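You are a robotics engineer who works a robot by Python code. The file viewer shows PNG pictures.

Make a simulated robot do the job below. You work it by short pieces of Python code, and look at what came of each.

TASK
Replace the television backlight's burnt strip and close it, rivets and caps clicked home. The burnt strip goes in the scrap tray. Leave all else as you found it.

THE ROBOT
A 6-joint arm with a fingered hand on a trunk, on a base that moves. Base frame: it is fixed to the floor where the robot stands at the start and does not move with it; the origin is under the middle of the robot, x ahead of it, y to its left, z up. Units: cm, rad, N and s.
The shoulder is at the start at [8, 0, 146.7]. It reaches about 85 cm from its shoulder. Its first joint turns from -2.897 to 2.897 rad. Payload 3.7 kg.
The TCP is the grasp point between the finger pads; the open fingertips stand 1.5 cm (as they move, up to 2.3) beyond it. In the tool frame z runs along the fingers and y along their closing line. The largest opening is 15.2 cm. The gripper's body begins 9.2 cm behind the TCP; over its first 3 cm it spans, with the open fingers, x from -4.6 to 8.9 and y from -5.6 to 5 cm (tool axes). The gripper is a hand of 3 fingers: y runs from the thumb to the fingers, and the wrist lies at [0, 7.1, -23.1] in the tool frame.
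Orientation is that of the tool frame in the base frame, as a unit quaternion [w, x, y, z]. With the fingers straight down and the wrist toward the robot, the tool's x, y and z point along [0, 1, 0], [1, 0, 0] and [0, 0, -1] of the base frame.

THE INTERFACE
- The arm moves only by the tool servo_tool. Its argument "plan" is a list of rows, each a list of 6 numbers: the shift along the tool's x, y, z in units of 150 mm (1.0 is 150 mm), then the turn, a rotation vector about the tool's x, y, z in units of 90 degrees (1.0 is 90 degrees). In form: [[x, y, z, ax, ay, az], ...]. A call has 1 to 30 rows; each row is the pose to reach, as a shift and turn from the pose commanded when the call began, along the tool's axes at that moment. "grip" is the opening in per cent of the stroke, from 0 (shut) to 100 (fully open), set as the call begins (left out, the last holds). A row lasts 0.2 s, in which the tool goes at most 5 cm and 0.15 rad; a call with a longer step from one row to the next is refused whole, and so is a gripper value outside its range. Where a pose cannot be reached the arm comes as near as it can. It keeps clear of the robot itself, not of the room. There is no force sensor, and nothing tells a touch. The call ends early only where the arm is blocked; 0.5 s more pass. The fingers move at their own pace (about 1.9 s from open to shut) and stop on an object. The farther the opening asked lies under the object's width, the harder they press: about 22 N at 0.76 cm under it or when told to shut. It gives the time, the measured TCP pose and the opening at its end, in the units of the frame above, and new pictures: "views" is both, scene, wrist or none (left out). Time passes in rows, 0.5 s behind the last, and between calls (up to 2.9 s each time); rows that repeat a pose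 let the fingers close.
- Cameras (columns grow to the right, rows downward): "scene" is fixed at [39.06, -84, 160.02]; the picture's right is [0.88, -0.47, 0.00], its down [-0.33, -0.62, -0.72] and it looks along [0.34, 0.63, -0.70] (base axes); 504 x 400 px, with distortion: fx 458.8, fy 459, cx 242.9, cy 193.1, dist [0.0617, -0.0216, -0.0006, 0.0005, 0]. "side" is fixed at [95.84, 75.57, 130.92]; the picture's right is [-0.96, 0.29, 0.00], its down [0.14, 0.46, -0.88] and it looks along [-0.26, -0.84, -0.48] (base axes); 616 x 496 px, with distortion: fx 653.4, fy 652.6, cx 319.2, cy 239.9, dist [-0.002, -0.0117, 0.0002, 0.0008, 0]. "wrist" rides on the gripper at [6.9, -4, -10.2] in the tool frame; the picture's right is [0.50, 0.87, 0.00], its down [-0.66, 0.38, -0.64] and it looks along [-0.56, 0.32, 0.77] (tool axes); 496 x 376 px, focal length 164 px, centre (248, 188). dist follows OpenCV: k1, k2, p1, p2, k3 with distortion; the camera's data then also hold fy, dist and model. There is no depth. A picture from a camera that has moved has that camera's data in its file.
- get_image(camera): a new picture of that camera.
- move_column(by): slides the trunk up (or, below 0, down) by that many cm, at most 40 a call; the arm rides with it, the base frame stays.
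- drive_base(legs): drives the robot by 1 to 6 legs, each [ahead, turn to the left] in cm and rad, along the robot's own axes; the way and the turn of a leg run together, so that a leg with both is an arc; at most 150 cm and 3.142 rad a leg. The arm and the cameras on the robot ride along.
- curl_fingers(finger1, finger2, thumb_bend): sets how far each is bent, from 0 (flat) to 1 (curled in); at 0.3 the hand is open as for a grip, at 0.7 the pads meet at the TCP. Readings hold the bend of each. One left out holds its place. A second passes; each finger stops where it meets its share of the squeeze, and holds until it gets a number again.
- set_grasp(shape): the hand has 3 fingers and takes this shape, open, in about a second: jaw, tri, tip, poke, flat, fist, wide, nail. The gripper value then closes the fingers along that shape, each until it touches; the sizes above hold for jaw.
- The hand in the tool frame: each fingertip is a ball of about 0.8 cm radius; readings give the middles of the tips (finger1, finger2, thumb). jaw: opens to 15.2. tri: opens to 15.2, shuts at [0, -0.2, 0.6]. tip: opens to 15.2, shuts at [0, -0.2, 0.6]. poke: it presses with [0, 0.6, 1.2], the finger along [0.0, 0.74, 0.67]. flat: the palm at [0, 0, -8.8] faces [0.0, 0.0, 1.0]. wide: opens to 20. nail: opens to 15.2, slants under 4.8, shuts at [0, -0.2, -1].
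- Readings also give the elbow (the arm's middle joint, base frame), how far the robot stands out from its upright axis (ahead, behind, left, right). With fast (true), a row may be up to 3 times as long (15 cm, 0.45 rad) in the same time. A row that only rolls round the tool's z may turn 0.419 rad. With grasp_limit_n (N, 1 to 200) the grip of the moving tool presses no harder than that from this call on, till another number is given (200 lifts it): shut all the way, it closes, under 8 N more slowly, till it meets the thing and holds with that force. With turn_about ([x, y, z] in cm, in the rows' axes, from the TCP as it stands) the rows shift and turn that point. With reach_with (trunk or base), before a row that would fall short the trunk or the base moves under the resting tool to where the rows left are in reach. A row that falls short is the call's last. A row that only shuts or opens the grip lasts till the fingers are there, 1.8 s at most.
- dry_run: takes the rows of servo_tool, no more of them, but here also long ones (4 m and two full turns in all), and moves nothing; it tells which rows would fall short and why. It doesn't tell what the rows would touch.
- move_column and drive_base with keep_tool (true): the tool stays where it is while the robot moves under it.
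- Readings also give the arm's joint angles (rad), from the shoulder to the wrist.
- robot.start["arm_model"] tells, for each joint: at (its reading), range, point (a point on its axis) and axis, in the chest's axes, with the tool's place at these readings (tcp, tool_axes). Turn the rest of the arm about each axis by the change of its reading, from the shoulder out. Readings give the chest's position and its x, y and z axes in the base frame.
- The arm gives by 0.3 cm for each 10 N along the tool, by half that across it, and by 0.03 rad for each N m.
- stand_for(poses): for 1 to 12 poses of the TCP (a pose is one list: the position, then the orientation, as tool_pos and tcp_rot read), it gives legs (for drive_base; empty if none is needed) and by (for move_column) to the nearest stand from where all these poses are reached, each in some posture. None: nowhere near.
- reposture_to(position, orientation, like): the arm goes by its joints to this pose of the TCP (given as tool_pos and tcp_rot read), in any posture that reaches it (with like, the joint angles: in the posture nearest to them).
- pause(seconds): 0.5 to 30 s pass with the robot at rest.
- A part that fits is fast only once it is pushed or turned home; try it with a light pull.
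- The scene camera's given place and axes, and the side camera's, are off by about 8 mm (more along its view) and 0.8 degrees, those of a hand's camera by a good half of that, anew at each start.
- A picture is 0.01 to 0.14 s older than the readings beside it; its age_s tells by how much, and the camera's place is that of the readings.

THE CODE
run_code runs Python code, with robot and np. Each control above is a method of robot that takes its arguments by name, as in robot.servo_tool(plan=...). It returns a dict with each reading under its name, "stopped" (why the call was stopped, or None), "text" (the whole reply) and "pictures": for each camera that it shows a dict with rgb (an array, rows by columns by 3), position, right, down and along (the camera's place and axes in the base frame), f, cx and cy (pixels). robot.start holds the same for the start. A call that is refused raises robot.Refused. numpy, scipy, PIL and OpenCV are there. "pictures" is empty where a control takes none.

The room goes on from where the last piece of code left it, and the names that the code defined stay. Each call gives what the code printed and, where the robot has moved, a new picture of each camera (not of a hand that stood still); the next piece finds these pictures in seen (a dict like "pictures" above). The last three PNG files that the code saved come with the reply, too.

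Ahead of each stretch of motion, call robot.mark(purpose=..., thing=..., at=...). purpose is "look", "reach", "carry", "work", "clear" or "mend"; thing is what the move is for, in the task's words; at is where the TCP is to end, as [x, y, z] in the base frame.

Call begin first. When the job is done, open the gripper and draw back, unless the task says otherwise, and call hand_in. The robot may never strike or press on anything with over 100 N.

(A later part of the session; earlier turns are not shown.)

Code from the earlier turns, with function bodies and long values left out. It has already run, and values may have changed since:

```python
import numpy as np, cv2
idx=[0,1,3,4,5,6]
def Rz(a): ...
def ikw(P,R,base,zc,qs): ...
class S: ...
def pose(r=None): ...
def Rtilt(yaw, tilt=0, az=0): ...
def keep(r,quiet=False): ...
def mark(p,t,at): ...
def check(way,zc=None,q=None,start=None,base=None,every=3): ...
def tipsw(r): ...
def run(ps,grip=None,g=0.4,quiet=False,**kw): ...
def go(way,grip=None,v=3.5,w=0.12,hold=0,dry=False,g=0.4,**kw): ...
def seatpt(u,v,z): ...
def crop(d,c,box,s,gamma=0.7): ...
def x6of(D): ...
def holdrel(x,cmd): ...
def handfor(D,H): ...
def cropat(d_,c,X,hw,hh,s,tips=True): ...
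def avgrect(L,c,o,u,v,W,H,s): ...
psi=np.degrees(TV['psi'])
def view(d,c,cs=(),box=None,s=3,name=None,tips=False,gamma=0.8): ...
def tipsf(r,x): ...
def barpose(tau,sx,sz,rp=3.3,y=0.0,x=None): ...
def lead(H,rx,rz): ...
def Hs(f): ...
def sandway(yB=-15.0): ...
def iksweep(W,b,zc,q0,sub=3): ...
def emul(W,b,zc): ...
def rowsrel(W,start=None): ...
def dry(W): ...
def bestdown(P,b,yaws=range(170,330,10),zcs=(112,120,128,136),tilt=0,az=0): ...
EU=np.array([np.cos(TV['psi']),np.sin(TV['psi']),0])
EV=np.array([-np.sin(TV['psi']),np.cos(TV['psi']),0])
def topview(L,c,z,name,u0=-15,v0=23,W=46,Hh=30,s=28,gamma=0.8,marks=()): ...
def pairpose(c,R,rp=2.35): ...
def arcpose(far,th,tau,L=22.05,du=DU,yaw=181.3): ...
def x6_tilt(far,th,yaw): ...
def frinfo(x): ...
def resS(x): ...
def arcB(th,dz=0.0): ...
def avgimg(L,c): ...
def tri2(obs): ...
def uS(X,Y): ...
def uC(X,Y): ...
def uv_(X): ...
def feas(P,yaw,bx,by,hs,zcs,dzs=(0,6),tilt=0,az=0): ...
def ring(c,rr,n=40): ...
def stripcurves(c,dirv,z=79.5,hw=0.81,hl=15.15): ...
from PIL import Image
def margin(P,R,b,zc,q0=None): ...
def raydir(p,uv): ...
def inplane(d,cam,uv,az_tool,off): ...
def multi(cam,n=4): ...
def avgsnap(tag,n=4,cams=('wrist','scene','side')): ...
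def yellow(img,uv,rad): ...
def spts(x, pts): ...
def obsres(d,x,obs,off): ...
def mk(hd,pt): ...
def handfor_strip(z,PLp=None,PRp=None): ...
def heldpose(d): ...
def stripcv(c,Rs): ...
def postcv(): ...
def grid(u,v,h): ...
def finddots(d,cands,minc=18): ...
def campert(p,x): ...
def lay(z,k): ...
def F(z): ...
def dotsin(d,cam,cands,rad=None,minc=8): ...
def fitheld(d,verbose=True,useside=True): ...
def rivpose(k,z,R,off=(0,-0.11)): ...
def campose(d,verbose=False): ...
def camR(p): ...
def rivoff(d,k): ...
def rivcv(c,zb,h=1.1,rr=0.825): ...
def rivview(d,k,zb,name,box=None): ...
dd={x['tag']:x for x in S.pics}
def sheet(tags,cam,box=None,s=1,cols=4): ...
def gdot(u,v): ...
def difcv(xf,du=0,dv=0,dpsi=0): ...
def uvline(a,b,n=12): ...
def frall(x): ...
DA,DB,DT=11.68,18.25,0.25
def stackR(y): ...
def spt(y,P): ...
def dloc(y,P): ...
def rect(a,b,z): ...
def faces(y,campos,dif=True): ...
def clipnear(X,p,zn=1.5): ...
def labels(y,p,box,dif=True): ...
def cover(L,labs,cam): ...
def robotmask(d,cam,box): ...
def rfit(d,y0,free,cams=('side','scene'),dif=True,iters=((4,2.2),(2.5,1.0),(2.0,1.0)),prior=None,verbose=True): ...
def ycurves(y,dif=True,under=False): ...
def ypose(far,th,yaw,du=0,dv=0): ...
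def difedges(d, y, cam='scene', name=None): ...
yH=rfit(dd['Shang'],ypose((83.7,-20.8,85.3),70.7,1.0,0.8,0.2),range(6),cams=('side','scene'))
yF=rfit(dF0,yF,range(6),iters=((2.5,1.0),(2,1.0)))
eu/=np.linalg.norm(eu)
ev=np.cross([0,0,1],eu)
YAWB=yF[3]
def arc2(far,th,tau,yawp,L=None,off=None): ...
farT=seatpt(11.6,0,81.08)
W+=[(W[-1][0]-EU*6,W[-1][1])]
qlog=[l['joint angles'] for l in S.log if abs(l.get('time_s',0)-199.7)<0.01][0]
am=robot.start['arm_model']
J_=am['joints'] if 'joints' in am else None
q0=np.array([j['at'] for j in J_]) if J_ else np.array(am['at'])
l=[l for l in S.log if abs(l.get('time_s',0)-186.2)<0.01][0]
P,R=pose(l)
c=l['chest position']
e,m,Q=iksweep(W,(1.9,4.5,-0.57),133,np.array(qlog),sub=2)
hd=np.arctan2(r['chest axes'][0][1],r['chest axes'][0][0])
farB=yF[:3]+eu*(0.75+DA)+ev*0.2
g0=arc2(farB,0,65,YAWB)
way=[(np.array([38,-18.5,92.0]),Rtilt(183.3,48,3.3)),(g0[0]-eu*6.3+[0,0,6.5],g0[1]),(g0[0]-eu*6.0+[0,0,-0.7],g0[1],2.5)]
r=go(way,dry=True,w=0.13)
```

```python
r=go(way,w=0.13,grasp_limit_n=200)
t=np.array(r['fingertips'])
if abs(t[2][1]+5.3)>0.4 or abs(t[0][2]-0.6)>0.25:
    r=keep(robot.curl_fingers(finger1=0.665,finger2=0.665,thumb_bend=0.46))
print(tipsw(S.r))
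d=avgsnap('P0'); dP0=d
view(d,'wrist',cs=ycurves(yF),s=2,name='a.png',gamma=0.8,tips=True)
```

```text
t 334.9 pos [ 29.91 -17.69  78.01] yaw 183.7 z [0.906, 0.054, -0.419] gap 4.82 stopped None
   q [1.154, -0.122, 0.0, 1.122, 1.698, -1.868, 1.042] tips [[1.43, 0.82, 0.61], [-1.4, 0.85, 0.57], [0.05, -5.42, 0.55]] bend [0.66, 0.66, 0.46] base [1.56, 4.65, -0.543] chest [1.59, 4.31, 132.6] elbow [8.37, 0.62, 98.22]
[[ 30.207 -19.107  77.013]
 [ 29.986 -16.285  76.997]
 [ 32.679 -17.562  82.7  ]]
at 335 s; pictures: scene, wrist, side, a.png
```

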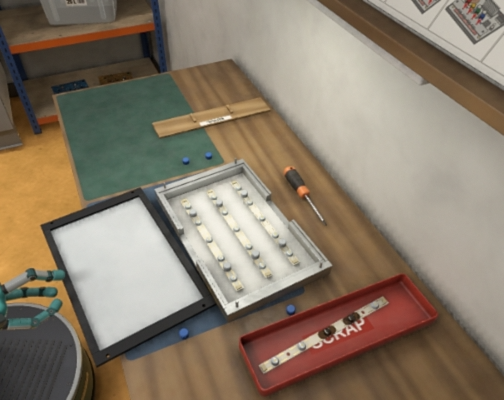

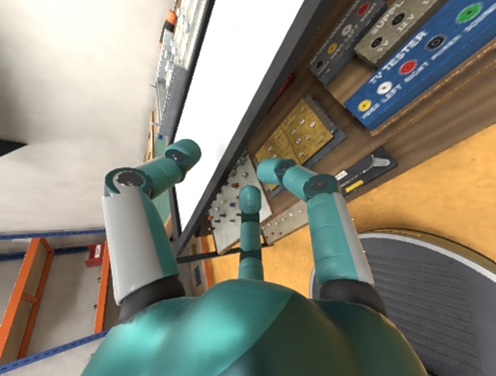

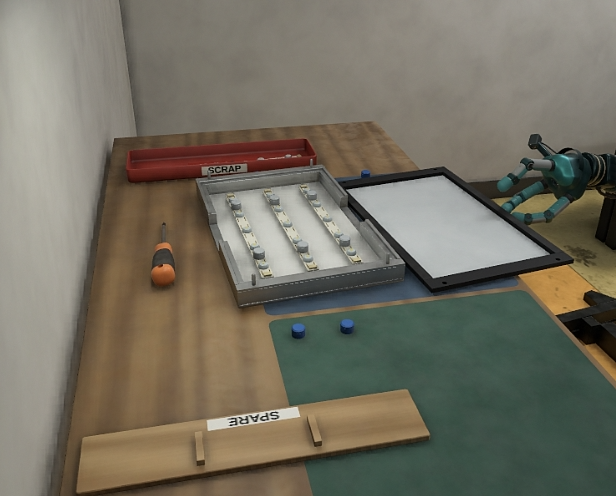

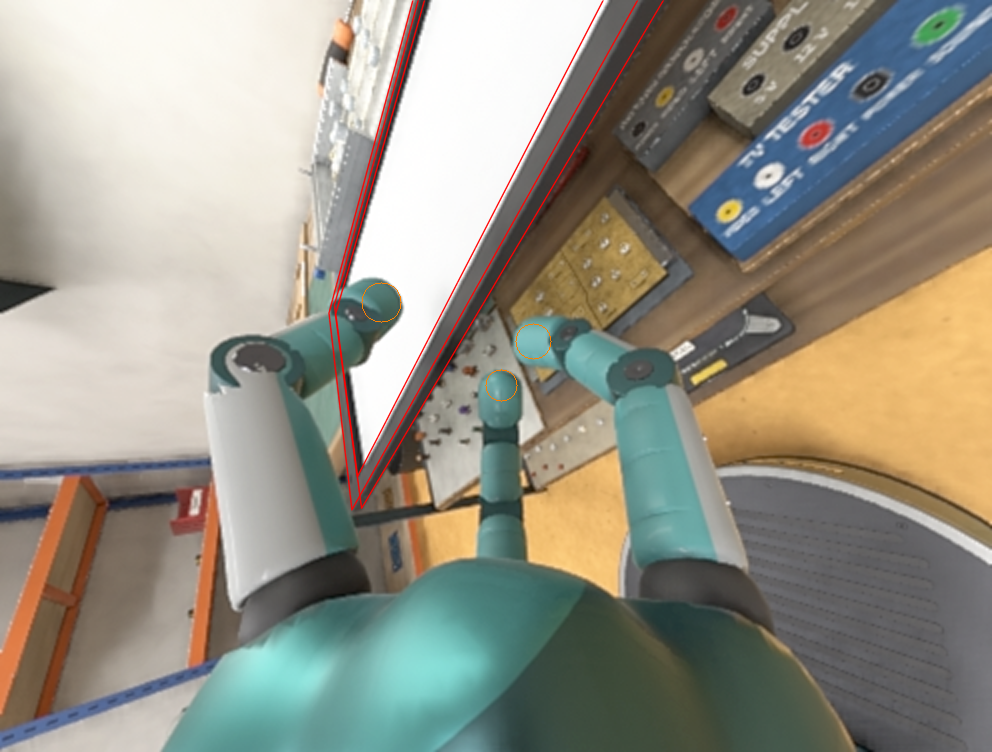

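```python
Pg=g0[0].copy(); Pg[2]=78.75; Rg=g0[1]
r=go([(Pg+[0,0,-0.72],Rg,2.0),(Pg,Rg,0.7)],g=0.0); print(tipsw(r))
r=keep(robot.curl_fingers(thumb_bend=0.85)); print(tipsw(r))
d=avgsnap('P1'); dP1=d
y1=rfit(d,yF,range(6),iters=((3,1.6),(2,1.0)))
view(d,'wrist',cs=ycurves(y1),s=2,name='a.png',gamma=0.8,tips=True)
view(d,'side',box=(440,150,600,280),s=6,name='b.png',gamma=0.7)
```

```text
t 336.6 pos [ 35.97 -17.25  78.52] yaw 183.5 z [0.904, 0.057, -0.425] gap 4.84 stopped None
   q [0.843, -0.145, 0.0, 1.175, 1.857, -1.6, 1.018] tips [[1.43, 0.82, 0.61], [-1.42, 0.77, 0.74], [0.05, -5.42, 0.55]] bend [0.66, 0.65, 0.46] base [1.56, 4.65, -0.543] chest [1.6, 4.32, 132.6] elbow [8.19, 1.74, 98.48]
[[ 36.263 -18.664  77.518]
 [ 36.224 -15.811  77.509]
 [ 38.768 -17.128  83.193]]
t 337.9 pos [ 35.99 -17.25  78.56] yaw 183.6 z [0.905, 0.054, -0.422] gap 0.65 stopped None
   q [0.843, -0.143, 0.0, 1.169, 1.861, -1.604, 1.014] tips [[1.5, 0.94, 0.72], [-1.55, 0.95, 0.72], [-0.04, -0.53, -0.08]] bend [0.65, 0.65, 0.68] base [1.56, 4.65, -0.543] chest [1.61, 4.34, 132.6] elbow [8.19, 1.74, 98.48]
[[ 36.335 -18.733  77.406]
 [ 36.149 -15.689  77.393]
 [ 36.138 -17.2    79.074]]
y [ 45.33 -16.79  78.58   3.22   0.87  -0.03   0.75   0.35   0.  ] rms 17.3 sd [0.   0.01 0.   0.02 0.02 0.01]
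 frame corners (u,v,z) {'FL': [-14.61, 24.45, 78.38], 'NL': [-39.47, 23.22, 78.76], 'NR': [-37.51, -16.59, 78.78], 'FR': [-12.64, -15.36, 78.4]}
 diffuser bottom corners {'FL': [-14.57, 23.12, 78.13], 'NL': [-37.89, 21.97, 78.48], 'NR': [-36.09, -14.48, 78.5], 'FR': [-12.77, -13.33, 78.15]}
at 338 s; pictures: scene, wrist, side, a.png, b.png
```

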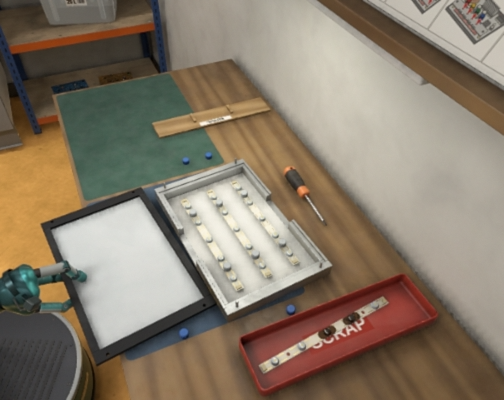

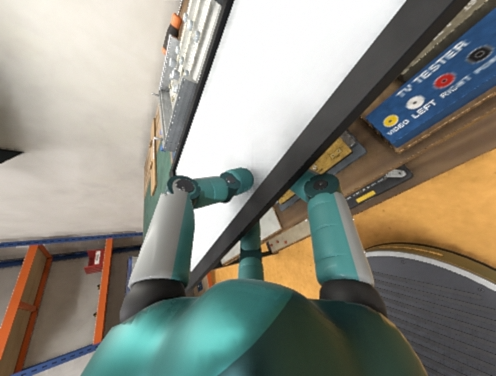

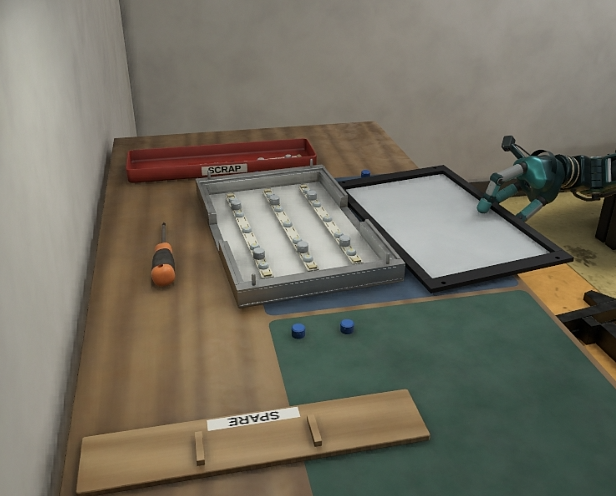

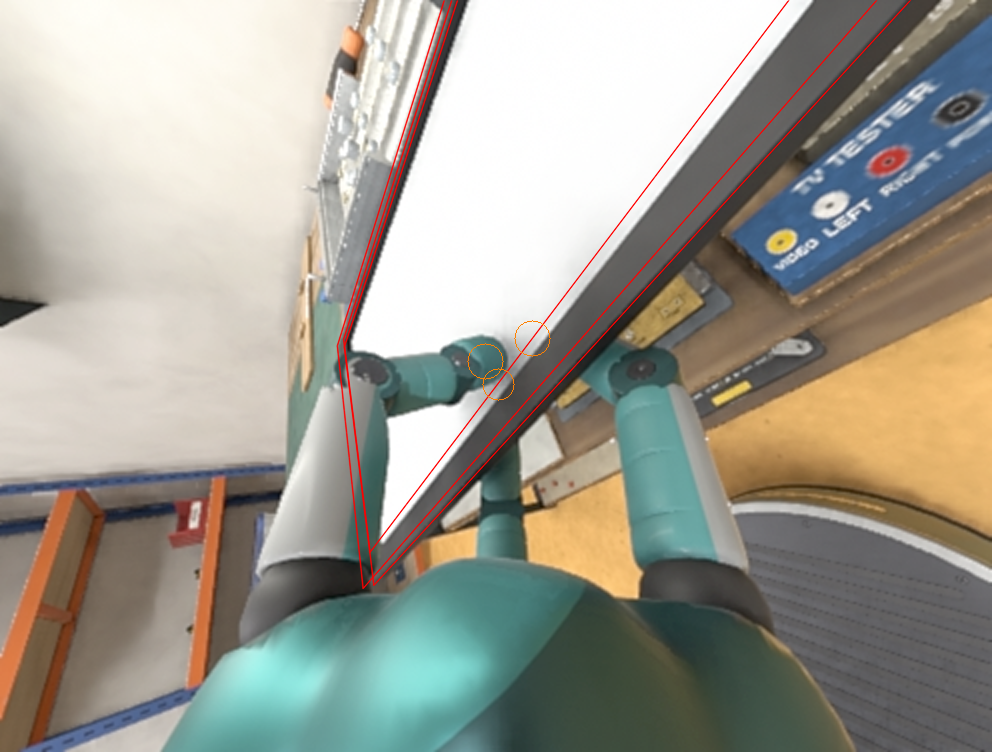

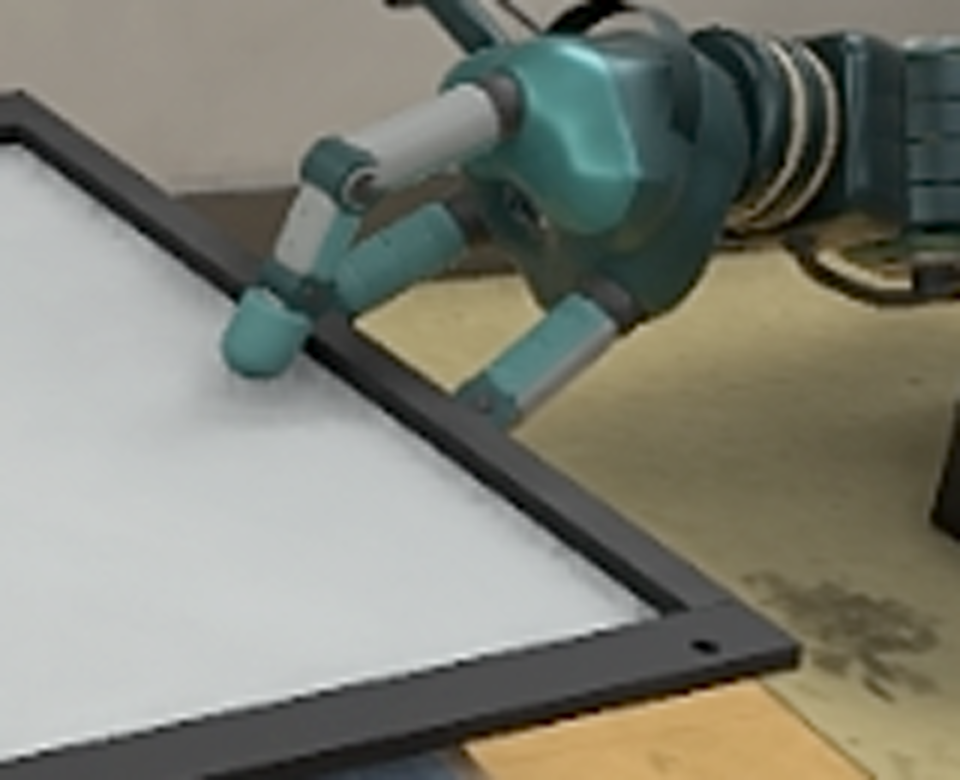

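```python
def pinch(r):
    t=np.array(r['fingertips']); pr=(t[0]+t[1])/2; P,R=pose(r); return pr,t[2],(pr+t[2])/2
r=keep(robot.curl_fingers(thumb_bend=0.85)); print(tipsw(r)); pr,thb,mid=pinch(r)
sep=(tipsw(r)[2]-tipsw(r)[:2].mean(0))[2]; print('sep',sep,'mid',mid)
```

```text
t 338.8 pos [ 35.86 -17.29  78.65] yaw 183.4 z [0.908, 0.058, -0.414] gap 0.59 stopped None
   q [0.845, -0.14, 0.0, 1.159, 1.864, -1.613, 1.011] tips [[1.5, 0.94, 0.72], [-1.59, 0.96, 0.77], [-0.06, -0.39, 0.08]] bend [0.65, 0.64, 0.69] base [1.56, 4.65, -0.543] chest [1.58, 4.34, 132.6] elbow [8.35, 1.35, 98.39]
[[ 36.22  -18.769  77.494]
 [ 36.062 -15.682  77.459]
 [ 36.09  -17.216  78.972]]
sep 1.495124291582954 mid [-0.053  0.28   0.412]
at 339 s; pictures: scene, wrist, side
```

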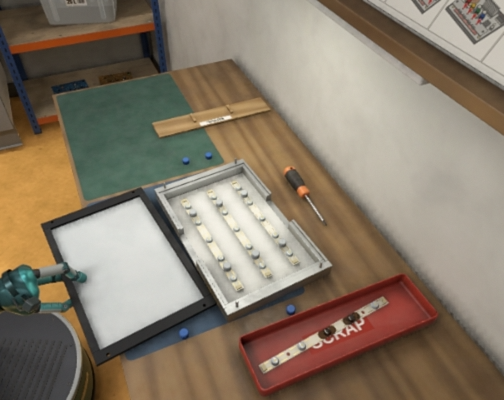

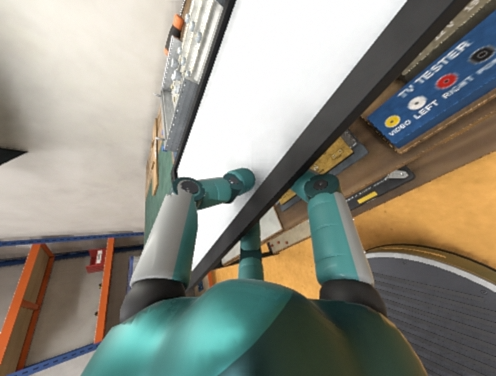

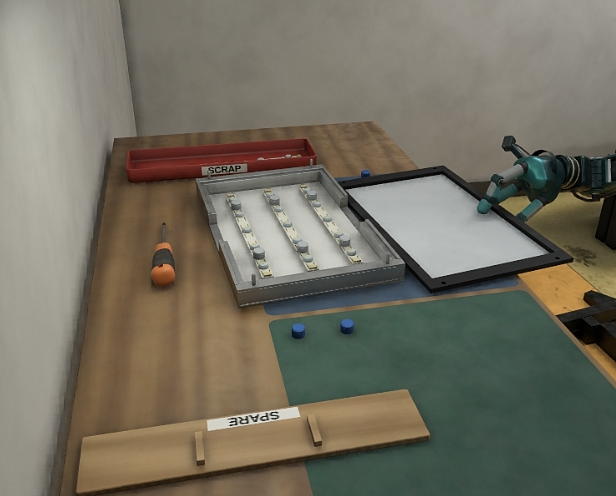

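```python
offN=mid.copy(); P_,R_=S.cmd; pm=P_+R_@offN; LN=float((farB-pm)@eu); print(LN,pm)
farB2=pm+eu*LN; farB2[2]=78.27; zoff=pm[2]-78.27
def ease(n): 
    s=np.linspace(0,1,n*40+1); sp=np.clip(np.minimum(s,1-s)*n/2.0,0,1); c=np.r_[0,np.cumsum((sp[1:]+sp[:-1])/2)]; return (c/c[-1])[40::40]
ps=[]
for f_ in ease(16):
    th=72*f_; ps.append(arc2(farB2-eu*1.2*min(1,th/36)+[0,0,zoff*max(0,1-th/30)],th,65-48*th/72,YAWB))
mark('carry','diffuser and frame (onto the TV)',list(arc2(farT,0,60,psi)[0]))
r=run(ps,g=0.0); print(pinch(r))
d=avgsnap('P2'); dP2=d
y2=rfit(d,ypose(farB2-eu*0.95+[0,0,-0.05],71.5,YAWB,0.7,0.35),range(6),cams=('side','wrist'))
view(d,'wrist',cs=ycurves(y2),s=2,name='a.png',gamma=0.8,tips=True)
view(d,'side',cs=ycurves(y2),box=(320,20,540,320),s=4,name='b.png',gamma=0.7)
view(d,'scene',cs=ycurves(y2),box=(90,110,250,330),s=4,name='c.png',gamma=0.7)
```

```text
21.50465902707015 [ 36.129 -17.09   78.322]
t 342.5 pos [ 50.09 -16.65  99.12] yaw 183.4 z [0.289, 0.018, -0.957] gap 0.59 stopped None
   q [0.014, 0.305, 0.0, 2.142, 0.508, -1.552, 2.763] tips [[1.5, 0.94, 0.72], [-1.42, 0.88, 0.7], [0.01, -0.42, 0.27]] bend [0.65, 0.65, 0.69] base [1.56, 4.65, -0.543] chest [1.62, 4.32, 132.6] elbow [20.07, -7.1, 101.09]
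(array([0.04, 0.91, 0.71]), array([ 0.01, -0.42,  0.27]), array([0.025, 0.245, 0.49 ]))
y [ 52.92 -16.72  89.86   1.83  72.3   -0.81   0.7    0.35   0.  ] rms 19.8 sd [0.   0.01 0.01 0.04 0.01 0.04]
 frame corners (u,v,z) {'FL': [-15.45, 23.95, 77.91], 'NL': [-23.02, 23.77, 101.63], 'NR': [-21.48, -16.06, 101.8], 'FR': [-13.91, -15.87, 78.08]}
 diffuser bottom corners {'FL': [-15.66, 22.62, 77.91], 'NL': [-22.76, 22.44, 100.16], 'NR': [-21.35, -14.03, 100.32], 'FR': [-14.25, -13.86, 78.06]}
at 342 s; pictures: scene, wrist, side, a.png, b.png, c.png
```

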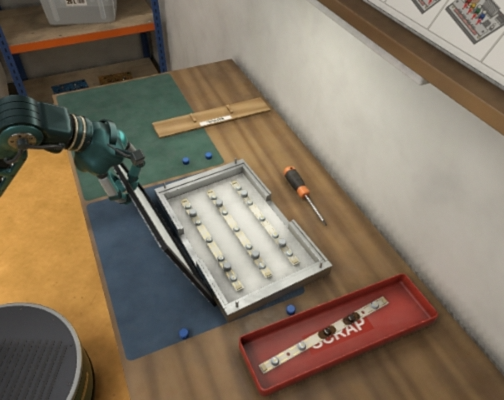

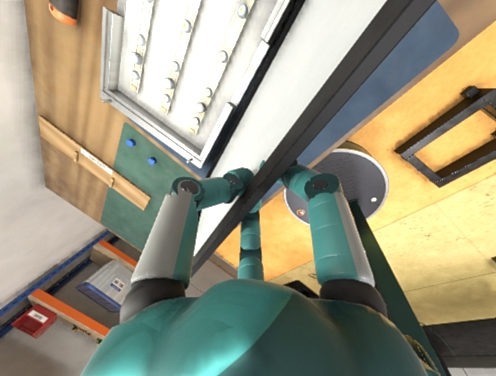

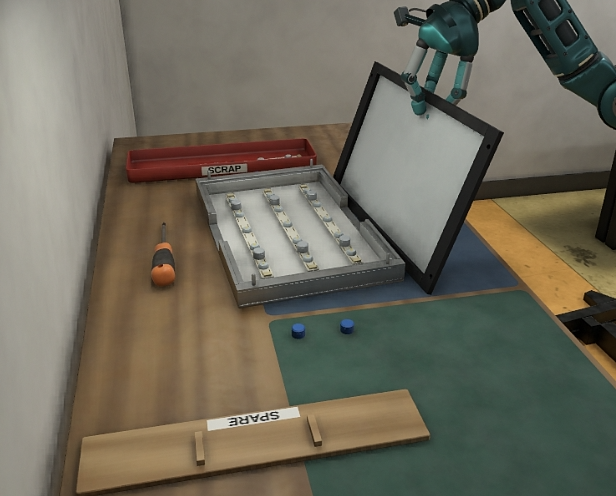

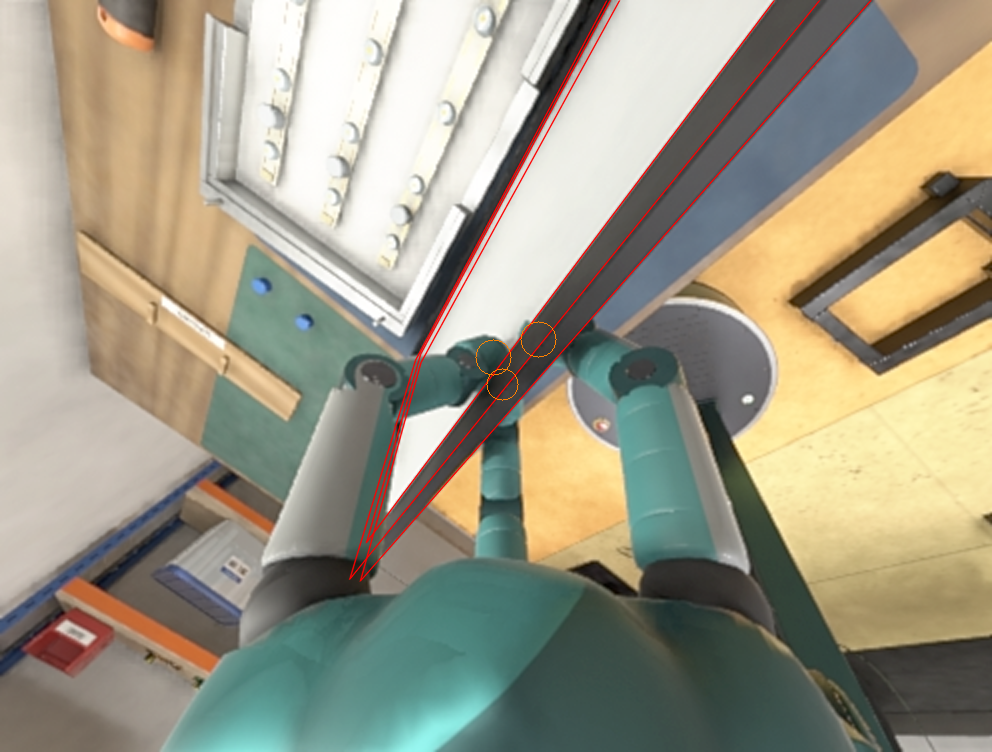

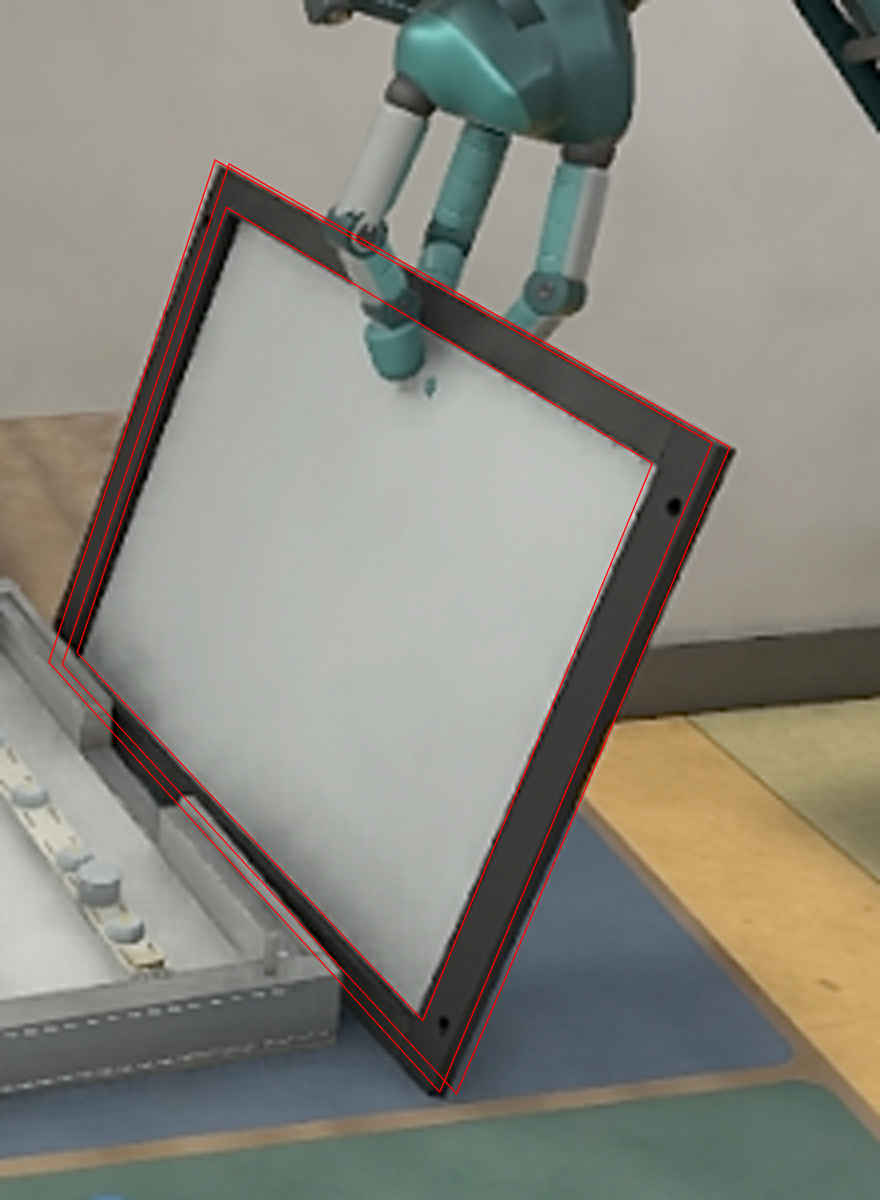

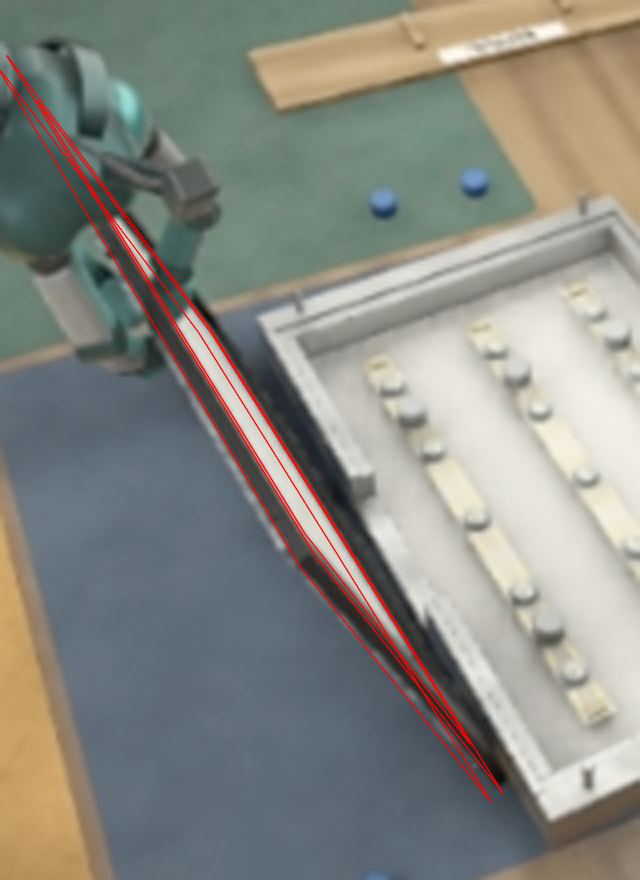

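```python
offN=pinch(S.r)[2]; p0,R0=S.cmd
PH,RH=arc2(seatpt(11.75,0.1,83.6),72,17,psi); print(PH)
way=[(p0+[0,0,3.0],R0,1.3),(p0+[0.5,-0.1,7.3],R0,2.0),(np.r_[PH[0]-2.5,PH[1]+0.3,106.4],RH,2.6),(np.r_[PH[0]-0.3,PH[1],105.9],RH,1.6),(PH,RH,1.0)]
q=check(way,every=4)
r=go(way,g=0.0); print(pinch(r))
d=avgsnap('P3',n=6); dP3=d
y3=rfit(d,ypose(seatpt(12.1,0,83.0),72,psi,0.0,0.35),range(6),cams=('side','scene'))
view(d,'wrist',cs=ycurves(y3),s=2,name='a.png',gamma=0.8,tips=True)
view(d,'side',cs=ycurves(y3),box=(180,30,310,300),s=4,name='b.png',gamma=0.7)
view(d,'scene',cs=ycurves(y3,dif=False,under=True),box=(215,80,355,275),s=6,name='c.png',gamma=0.7)
```

```text
[ 76.605 -20.383 104.592]
0 [ 50.067 -16.609  99.527] 183 [ 0.017  0.321  2.144  0.508 -1.57   2.77 ] err 0.00 elbow [ 20.418  -7.289 101.328]
4 [ 50.292 -16.418 105.438] 183 [ 0.008  0.462  2.213  0.509 -1.749  2.877] err 0.00 elbow [ 24.105  -9.408 103.615]
8 [ 58.753 -17.724 106.464] 182 [-0.078  0.635  1.885  0.418 -1.586  2.856] err 0.00 elbow [ 29.083 -10.154 107.206]
12 [ 68.463 -19.216 106.423] 181 [-0.143  0.848  1.403  0.361 -1.315  2.808] err 0.00 elbow [ 34.183 -10.689 112.667]
16 [ 76.341 -20.383 105.743] 180 [-0.18   1.117  0.774  0.379 -0.964  2.71 ] err 0.00 elbow [ 38.58  -11.259 120.798]
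18 [ 76.605 -20.383 104.592] 180 [-0.181  1.12   0.723  0.39  -0.918  2.69 ] err 0.00 elbow [ 38.636 -11.225 120.906]
t 347.0 pos [ 76.59 -20.53 104.38] yaw 180.4 z [0.292, 0.002, -0.956] gap 0.58 stopped None
   q [-0.18, 1.114, 0.0, 0.731, 0.394, -0.92, 2.686] tips [[1.5, 0.94, 0.72], [-1.42, 0.88, 0.7], [0.01, -0.42, 0.27]] bend [0.65, 0.65, 0.69] base [1.56, 4.65, -0.543] chest [1.71, 4.24, 132.76] elbow [38.53, -11.27, 120.68]
(array([0.04, 0.91, 0.71]), array([ 0.01, -0.42,  0.27]), array([0.025, 0.245, 0.49 ]))
y [ 79.85 -20.68  95.17  -0.36  70.32  -0.56   0.     0.35   0.  ] rms 9.7 sd [0.   0.02 0.01 0.07 0.02 0.07]
 frame corners (u,v,z) {'FL': [12.71, 19.68, 83.39], 'NL': [4.33, 19.79, 106.83], 'NR': [4.16, -20.06, 106.96], 'FR': [12.55, -20.18, 83.52]}
 diffuser bottom corners {'FL': [12.21, 18.36, 84.03], 'NL': [4.34, 18.46, 106.03], 'NR': [4.19, -18.04, 106.15], 'FR': [12.06, -18.14, 84.15]}
at 347 s; pictures: scene, wrist, side, a.png, b.png, c.png
```

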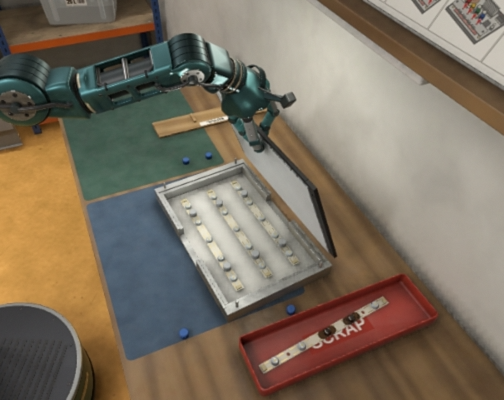

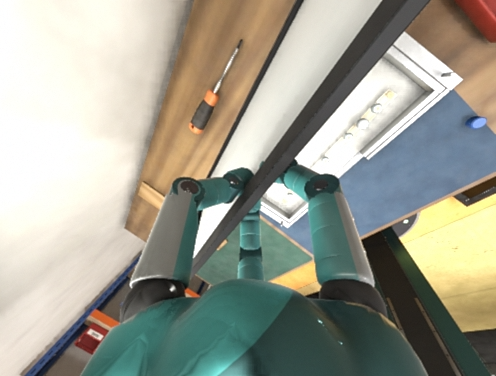

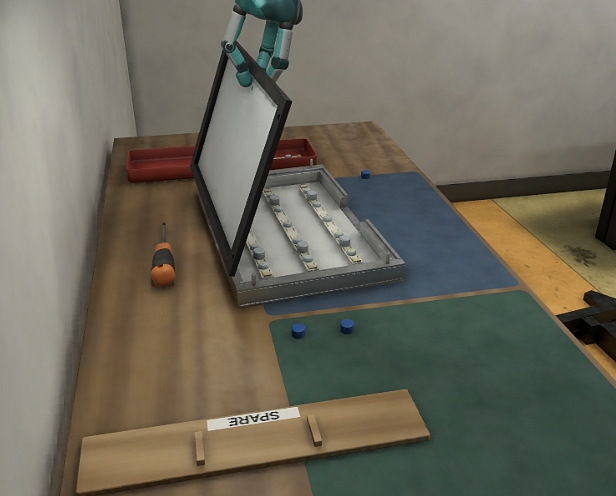

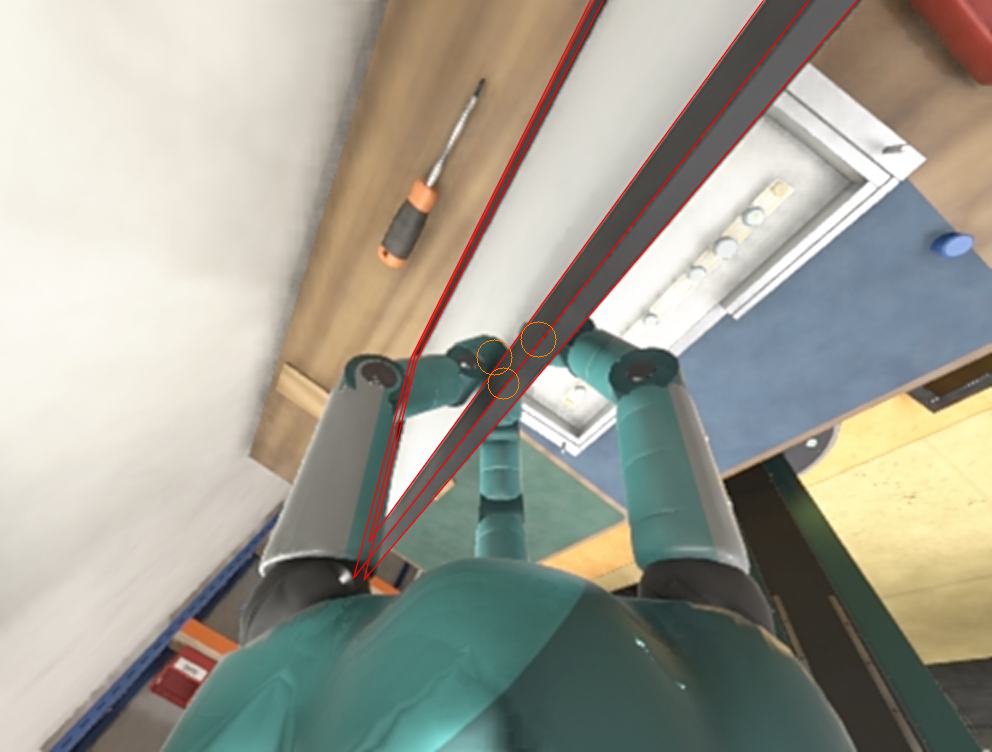

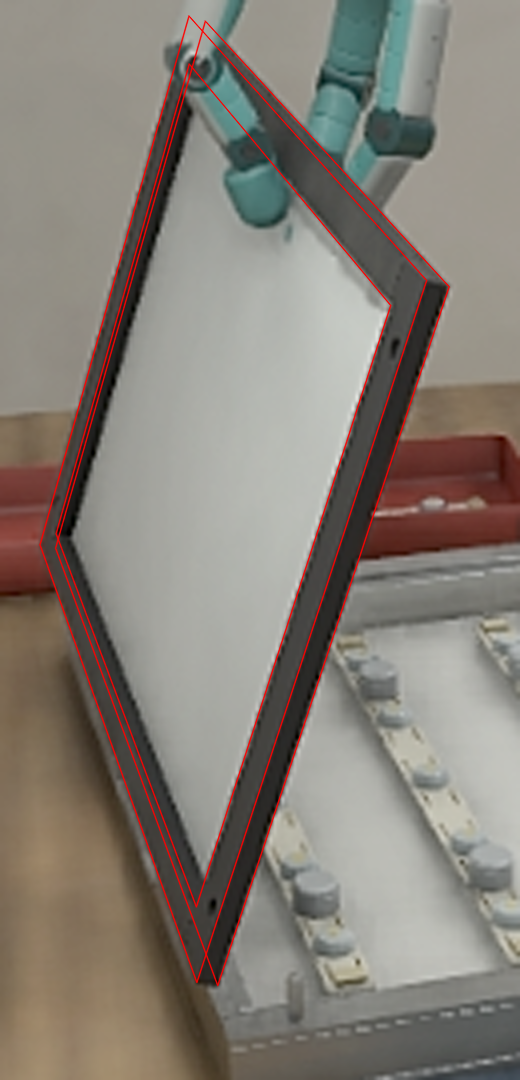

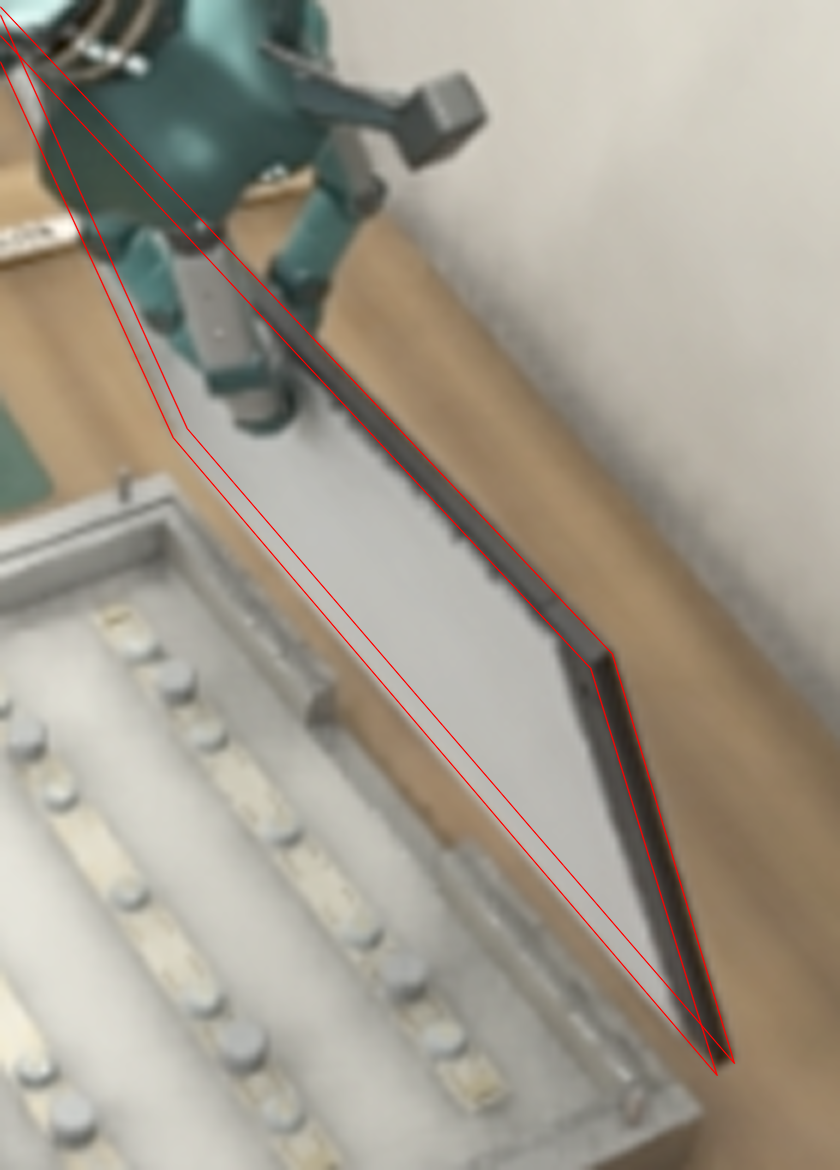

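```python
yy=y3.copy(); yy[6]=0.8; yy[7]=0.4
y3d=rfit(d,yy,[6,7,8],cams=('scene',),iters=((2.5,1.0),(2,1.0)))
y3e=rfit(d,y3d,range(9),cams=('side','scene'),iters=((2.5,1.0),(2,1.0)))
e3=difedges(d,y3e)
P_,R_=pose(d['r']); Rs=stackR(y3e)
print('tips in frame coords',np.round((tipsw(d['r'])-y3e[:3])@Rs,2))
print('Shang tips',np.round((tipsw(dd['Shang']['r'])-yH[:3])@stackR(yH),2))
print('P1 tips',np.round((tipsw(dP1['r'])-yF[:3])@stackR(yF),2))
a=view(d,'scene',box=(285,160,350,265),s=9,gamma=0.8); b_=view(d,'scene',cs=ycurves(y3e,under=True)+[spt(y3e,dloc(y3e,rect(DA,DB,0)+rect(DA,DB,0)[:1]))],box=(285,160,350,265),s=9,gamma=0.8)
Image.fromarray(np.hstack([a,b_])).save('a.png')
view(d,'side',box=(225,55,300,130),s=12,name='b.png',gamma=0.7)
```

```text
y [ 79.85 -20.68  95.17  -0.36  70.32  -0.56   0.33   0.48  -0.81] rms 7.4 sd [0.05 0.04 0.16]
 frame corners (u,v,z) {'FL': [12.71, 19.68, 83.39], 'NL': [4.33, 19.79, 106.83], 'NR': [4.16, -20.06, 106.96], 'FR': [12.55, -20.18, 83.52]}
 diffuser bottom corners {'FL': [12.41, 18.32, 83.48], 'NL': [4.54, 18.75, 105.47], 'NR': [4.22, -17.74, 106.08], 'FR': [12.08, -18.17, 84.08]}
y [ 79.87 -20.54  95.23  -0.33  70.33  -0.51   0.52   0.44  -0.58] rms 9.4 sd [0.   0.02 0.01 0.06 0.02 0.06 0.07 0.04 0.15]
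 frame corners (u,v,z) {'FL': [12.74, 19.82, 83.45], 'NL': [4.35, 19.92, 106.89], 'NR': [4.19, -19.93, 107.01], 'FR': [12.57, -20.04, 83.57]}
 diffuser bottom corners {'FL': [12.47, 18.47, 83.44], 'NL': [4.61, 18.8, 105.43], 'NR': [4.33, -17.69, 105.89], 'FR': [12.19, -18.03, 83.89]}
right offset outward [-0.46 -0.53 -0.52 -0.32 -0.38 -0.39 -0.4  -0.47 -0.42 -0.39 -0.28 -0.35 -0.25 -0.25 -0.2  -0.25 -0.19 -0.27 -0.17] hi/lo [156.  39.]
near offset outward [-0.13 -0.27 -0.18 -0.21 -0.1   0.   -0.14 -0.41 -0.45 -0.43] hi/lo [158.  41.]
tips in frame coords [[-9.04 -1.51 -0.98]
 [-9.07  1.42 -0.93]
 [-9.43 -0.01  0.4 ]]
Shang tips [[-9.35 -1.93 -0.89]
 [-9.34  2.62 -1.02]
 [-9.64  0.37  0.36]]
P1 tips [[-8.96 -1.4  -1.  ]
 [-8.97  1.65 -1.01]
 [-9.07  0.14  0.67]]
at 347 s; pictures: a.png, b.png
```

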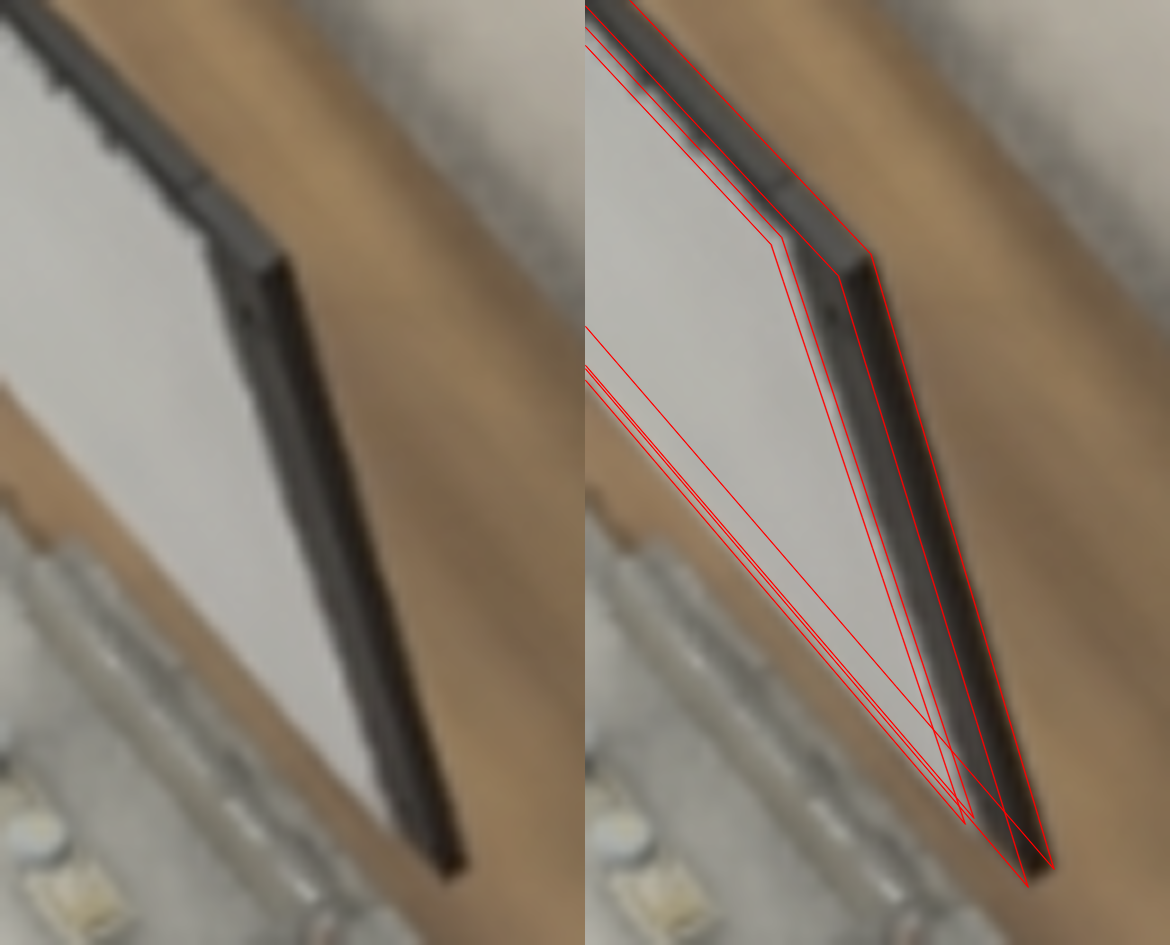

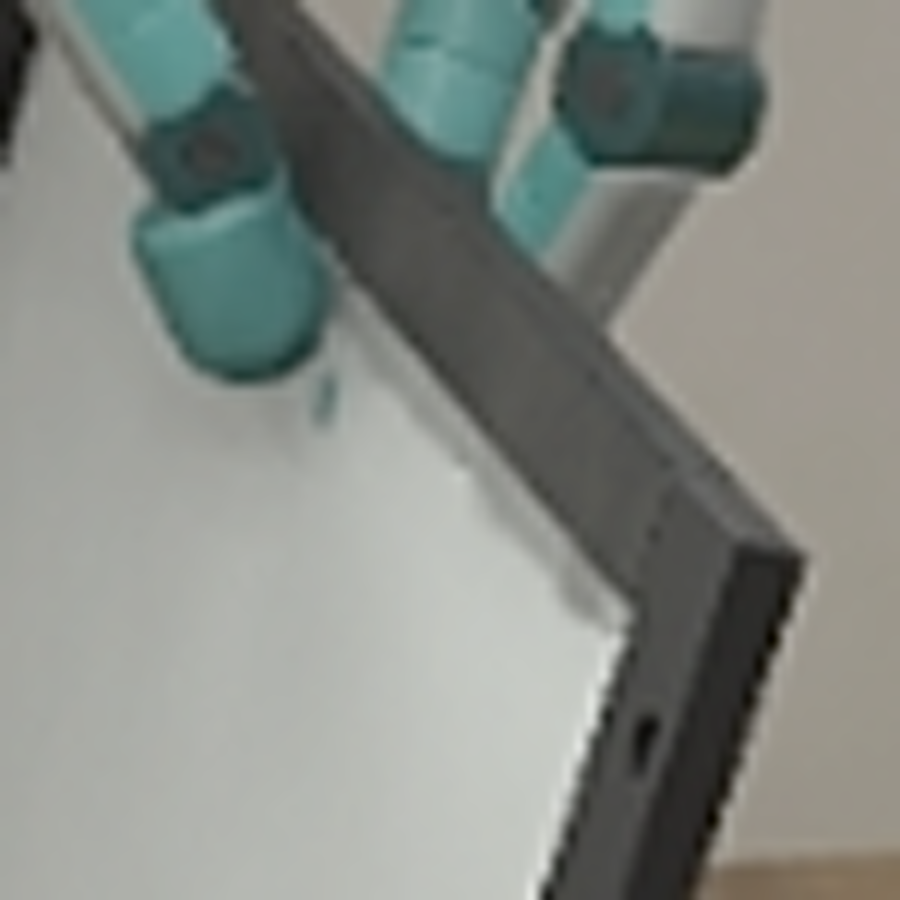

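```python
p0,R0=S.cmd; R1=Rz(np.radians(0.25))@R0
# yaw turn about the pinch moves the lower edge sideways by 7.3*0.25deg
p1=p0-0.52*EU+0.0*EV+[0,0,-2.3]; p2=p1-0.25*EU-0.04*EV+[0,0,-0.5]
ps=[(p0-0.3*EU+[0,0,-0.4],R1),(p0-0.52*EU+[0,0,-1.0],R1),(p1+[0,0,0.7],R1),(p1+[0,0,0.3],R1),(p1,R1),(p1-0.15*EU+[0,0,-0.15],R1),(p2,R1)]
r=run(ps,g=0.0); print(S.cmd[0],pinch(r))
d=avgsnap('P4',n=6); dP4=d
yy=y3e.copy(); yy[:3]+=-0.6*EU+[0,0,-2.25]; yy[3]+=0.25; yy[6]+=0.5
y4=rfit(d,yy,range(6),cams=('side','scene'),iters=((3,1.5),(2.5,1.0),(2,1.0)))
print('tips in frame coords',np.round((tipsw(d['r'])-y4[:3])@stackR(y4),2))
a=view(d,'scene',box=(295,225,345,280),s=11,gamma=1.0); b_=view(d,'scene',cs=ycurves(y4,under=True),box=(295,225,345,280),s=11,gamma=1.0)
Image.fromarray(np.hstack([a,b_])).save('a.png')
a=view(d,'side',box=(220,255,275,310),s=10,gamma=0.8); b_=view(d,'side',cs=ycurves(y4),box=(220,255,275,310),s=10,gamma=0.8)
Image.fromarray(np.hstack([a,b_])).save('b.png')
```

```text
t 348.9 pos [ 75.98 -20.61 101.88] yaw 180.4 z [0.295, 0.005, -0.956] gap 0.58 stopped None
   q [-0.173, 1.058, 0.0, 0.754, 0.412, -0.89, 2.662] tips [[1.5, 0.94, 0.72], [-1.42, 0.88, 0.7], [0.01, -0.42, 0.27]] bend [0.65, 0.65, 0.69] base [1.56, 4.65, -0.543] chest [1.67, 4.24, 132.76] elbow [37.86, -11.11, 119.23]
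[ 75.835 -20.428 101.792] (array([0.04, 0.91, 0.71]), array([ 0.01, -0.42,  0.27]), array([0.025, 0.245, 0.49 ]))
y [ 79.31 -20.46  92.94   0.17  69.16  -0.01   1.02   0.44  -0.58] rms 10.5 sd [0.01 0.02 0.01 0.07 0.02 0.07]
 frame corners (u,v,z) {'FL': [12.4, 19.94, 81.3], 'NL': [3.54, 19.97, 104.57], 'NR': [3.4, -19.88, 104.57], 'FR': [12.25, -19.92, 81.31]}
 diffuser bottom corners {'FL': [12.31, 18.59, 80.81], 'NL': [4.0, 18.85, 102.64], 'NR': [3.74, -17.64, 102.99], 'FR': [12.05, -17.91, 81.16]}
tips in frame coords [[-8.88 -1.64 -0.91]
 [-8.91  1.28 -0.86]
 [-9.24 -0.15  0.47]]
at 349 s; pictures: scene, wrist, side, a.png, b.png
```

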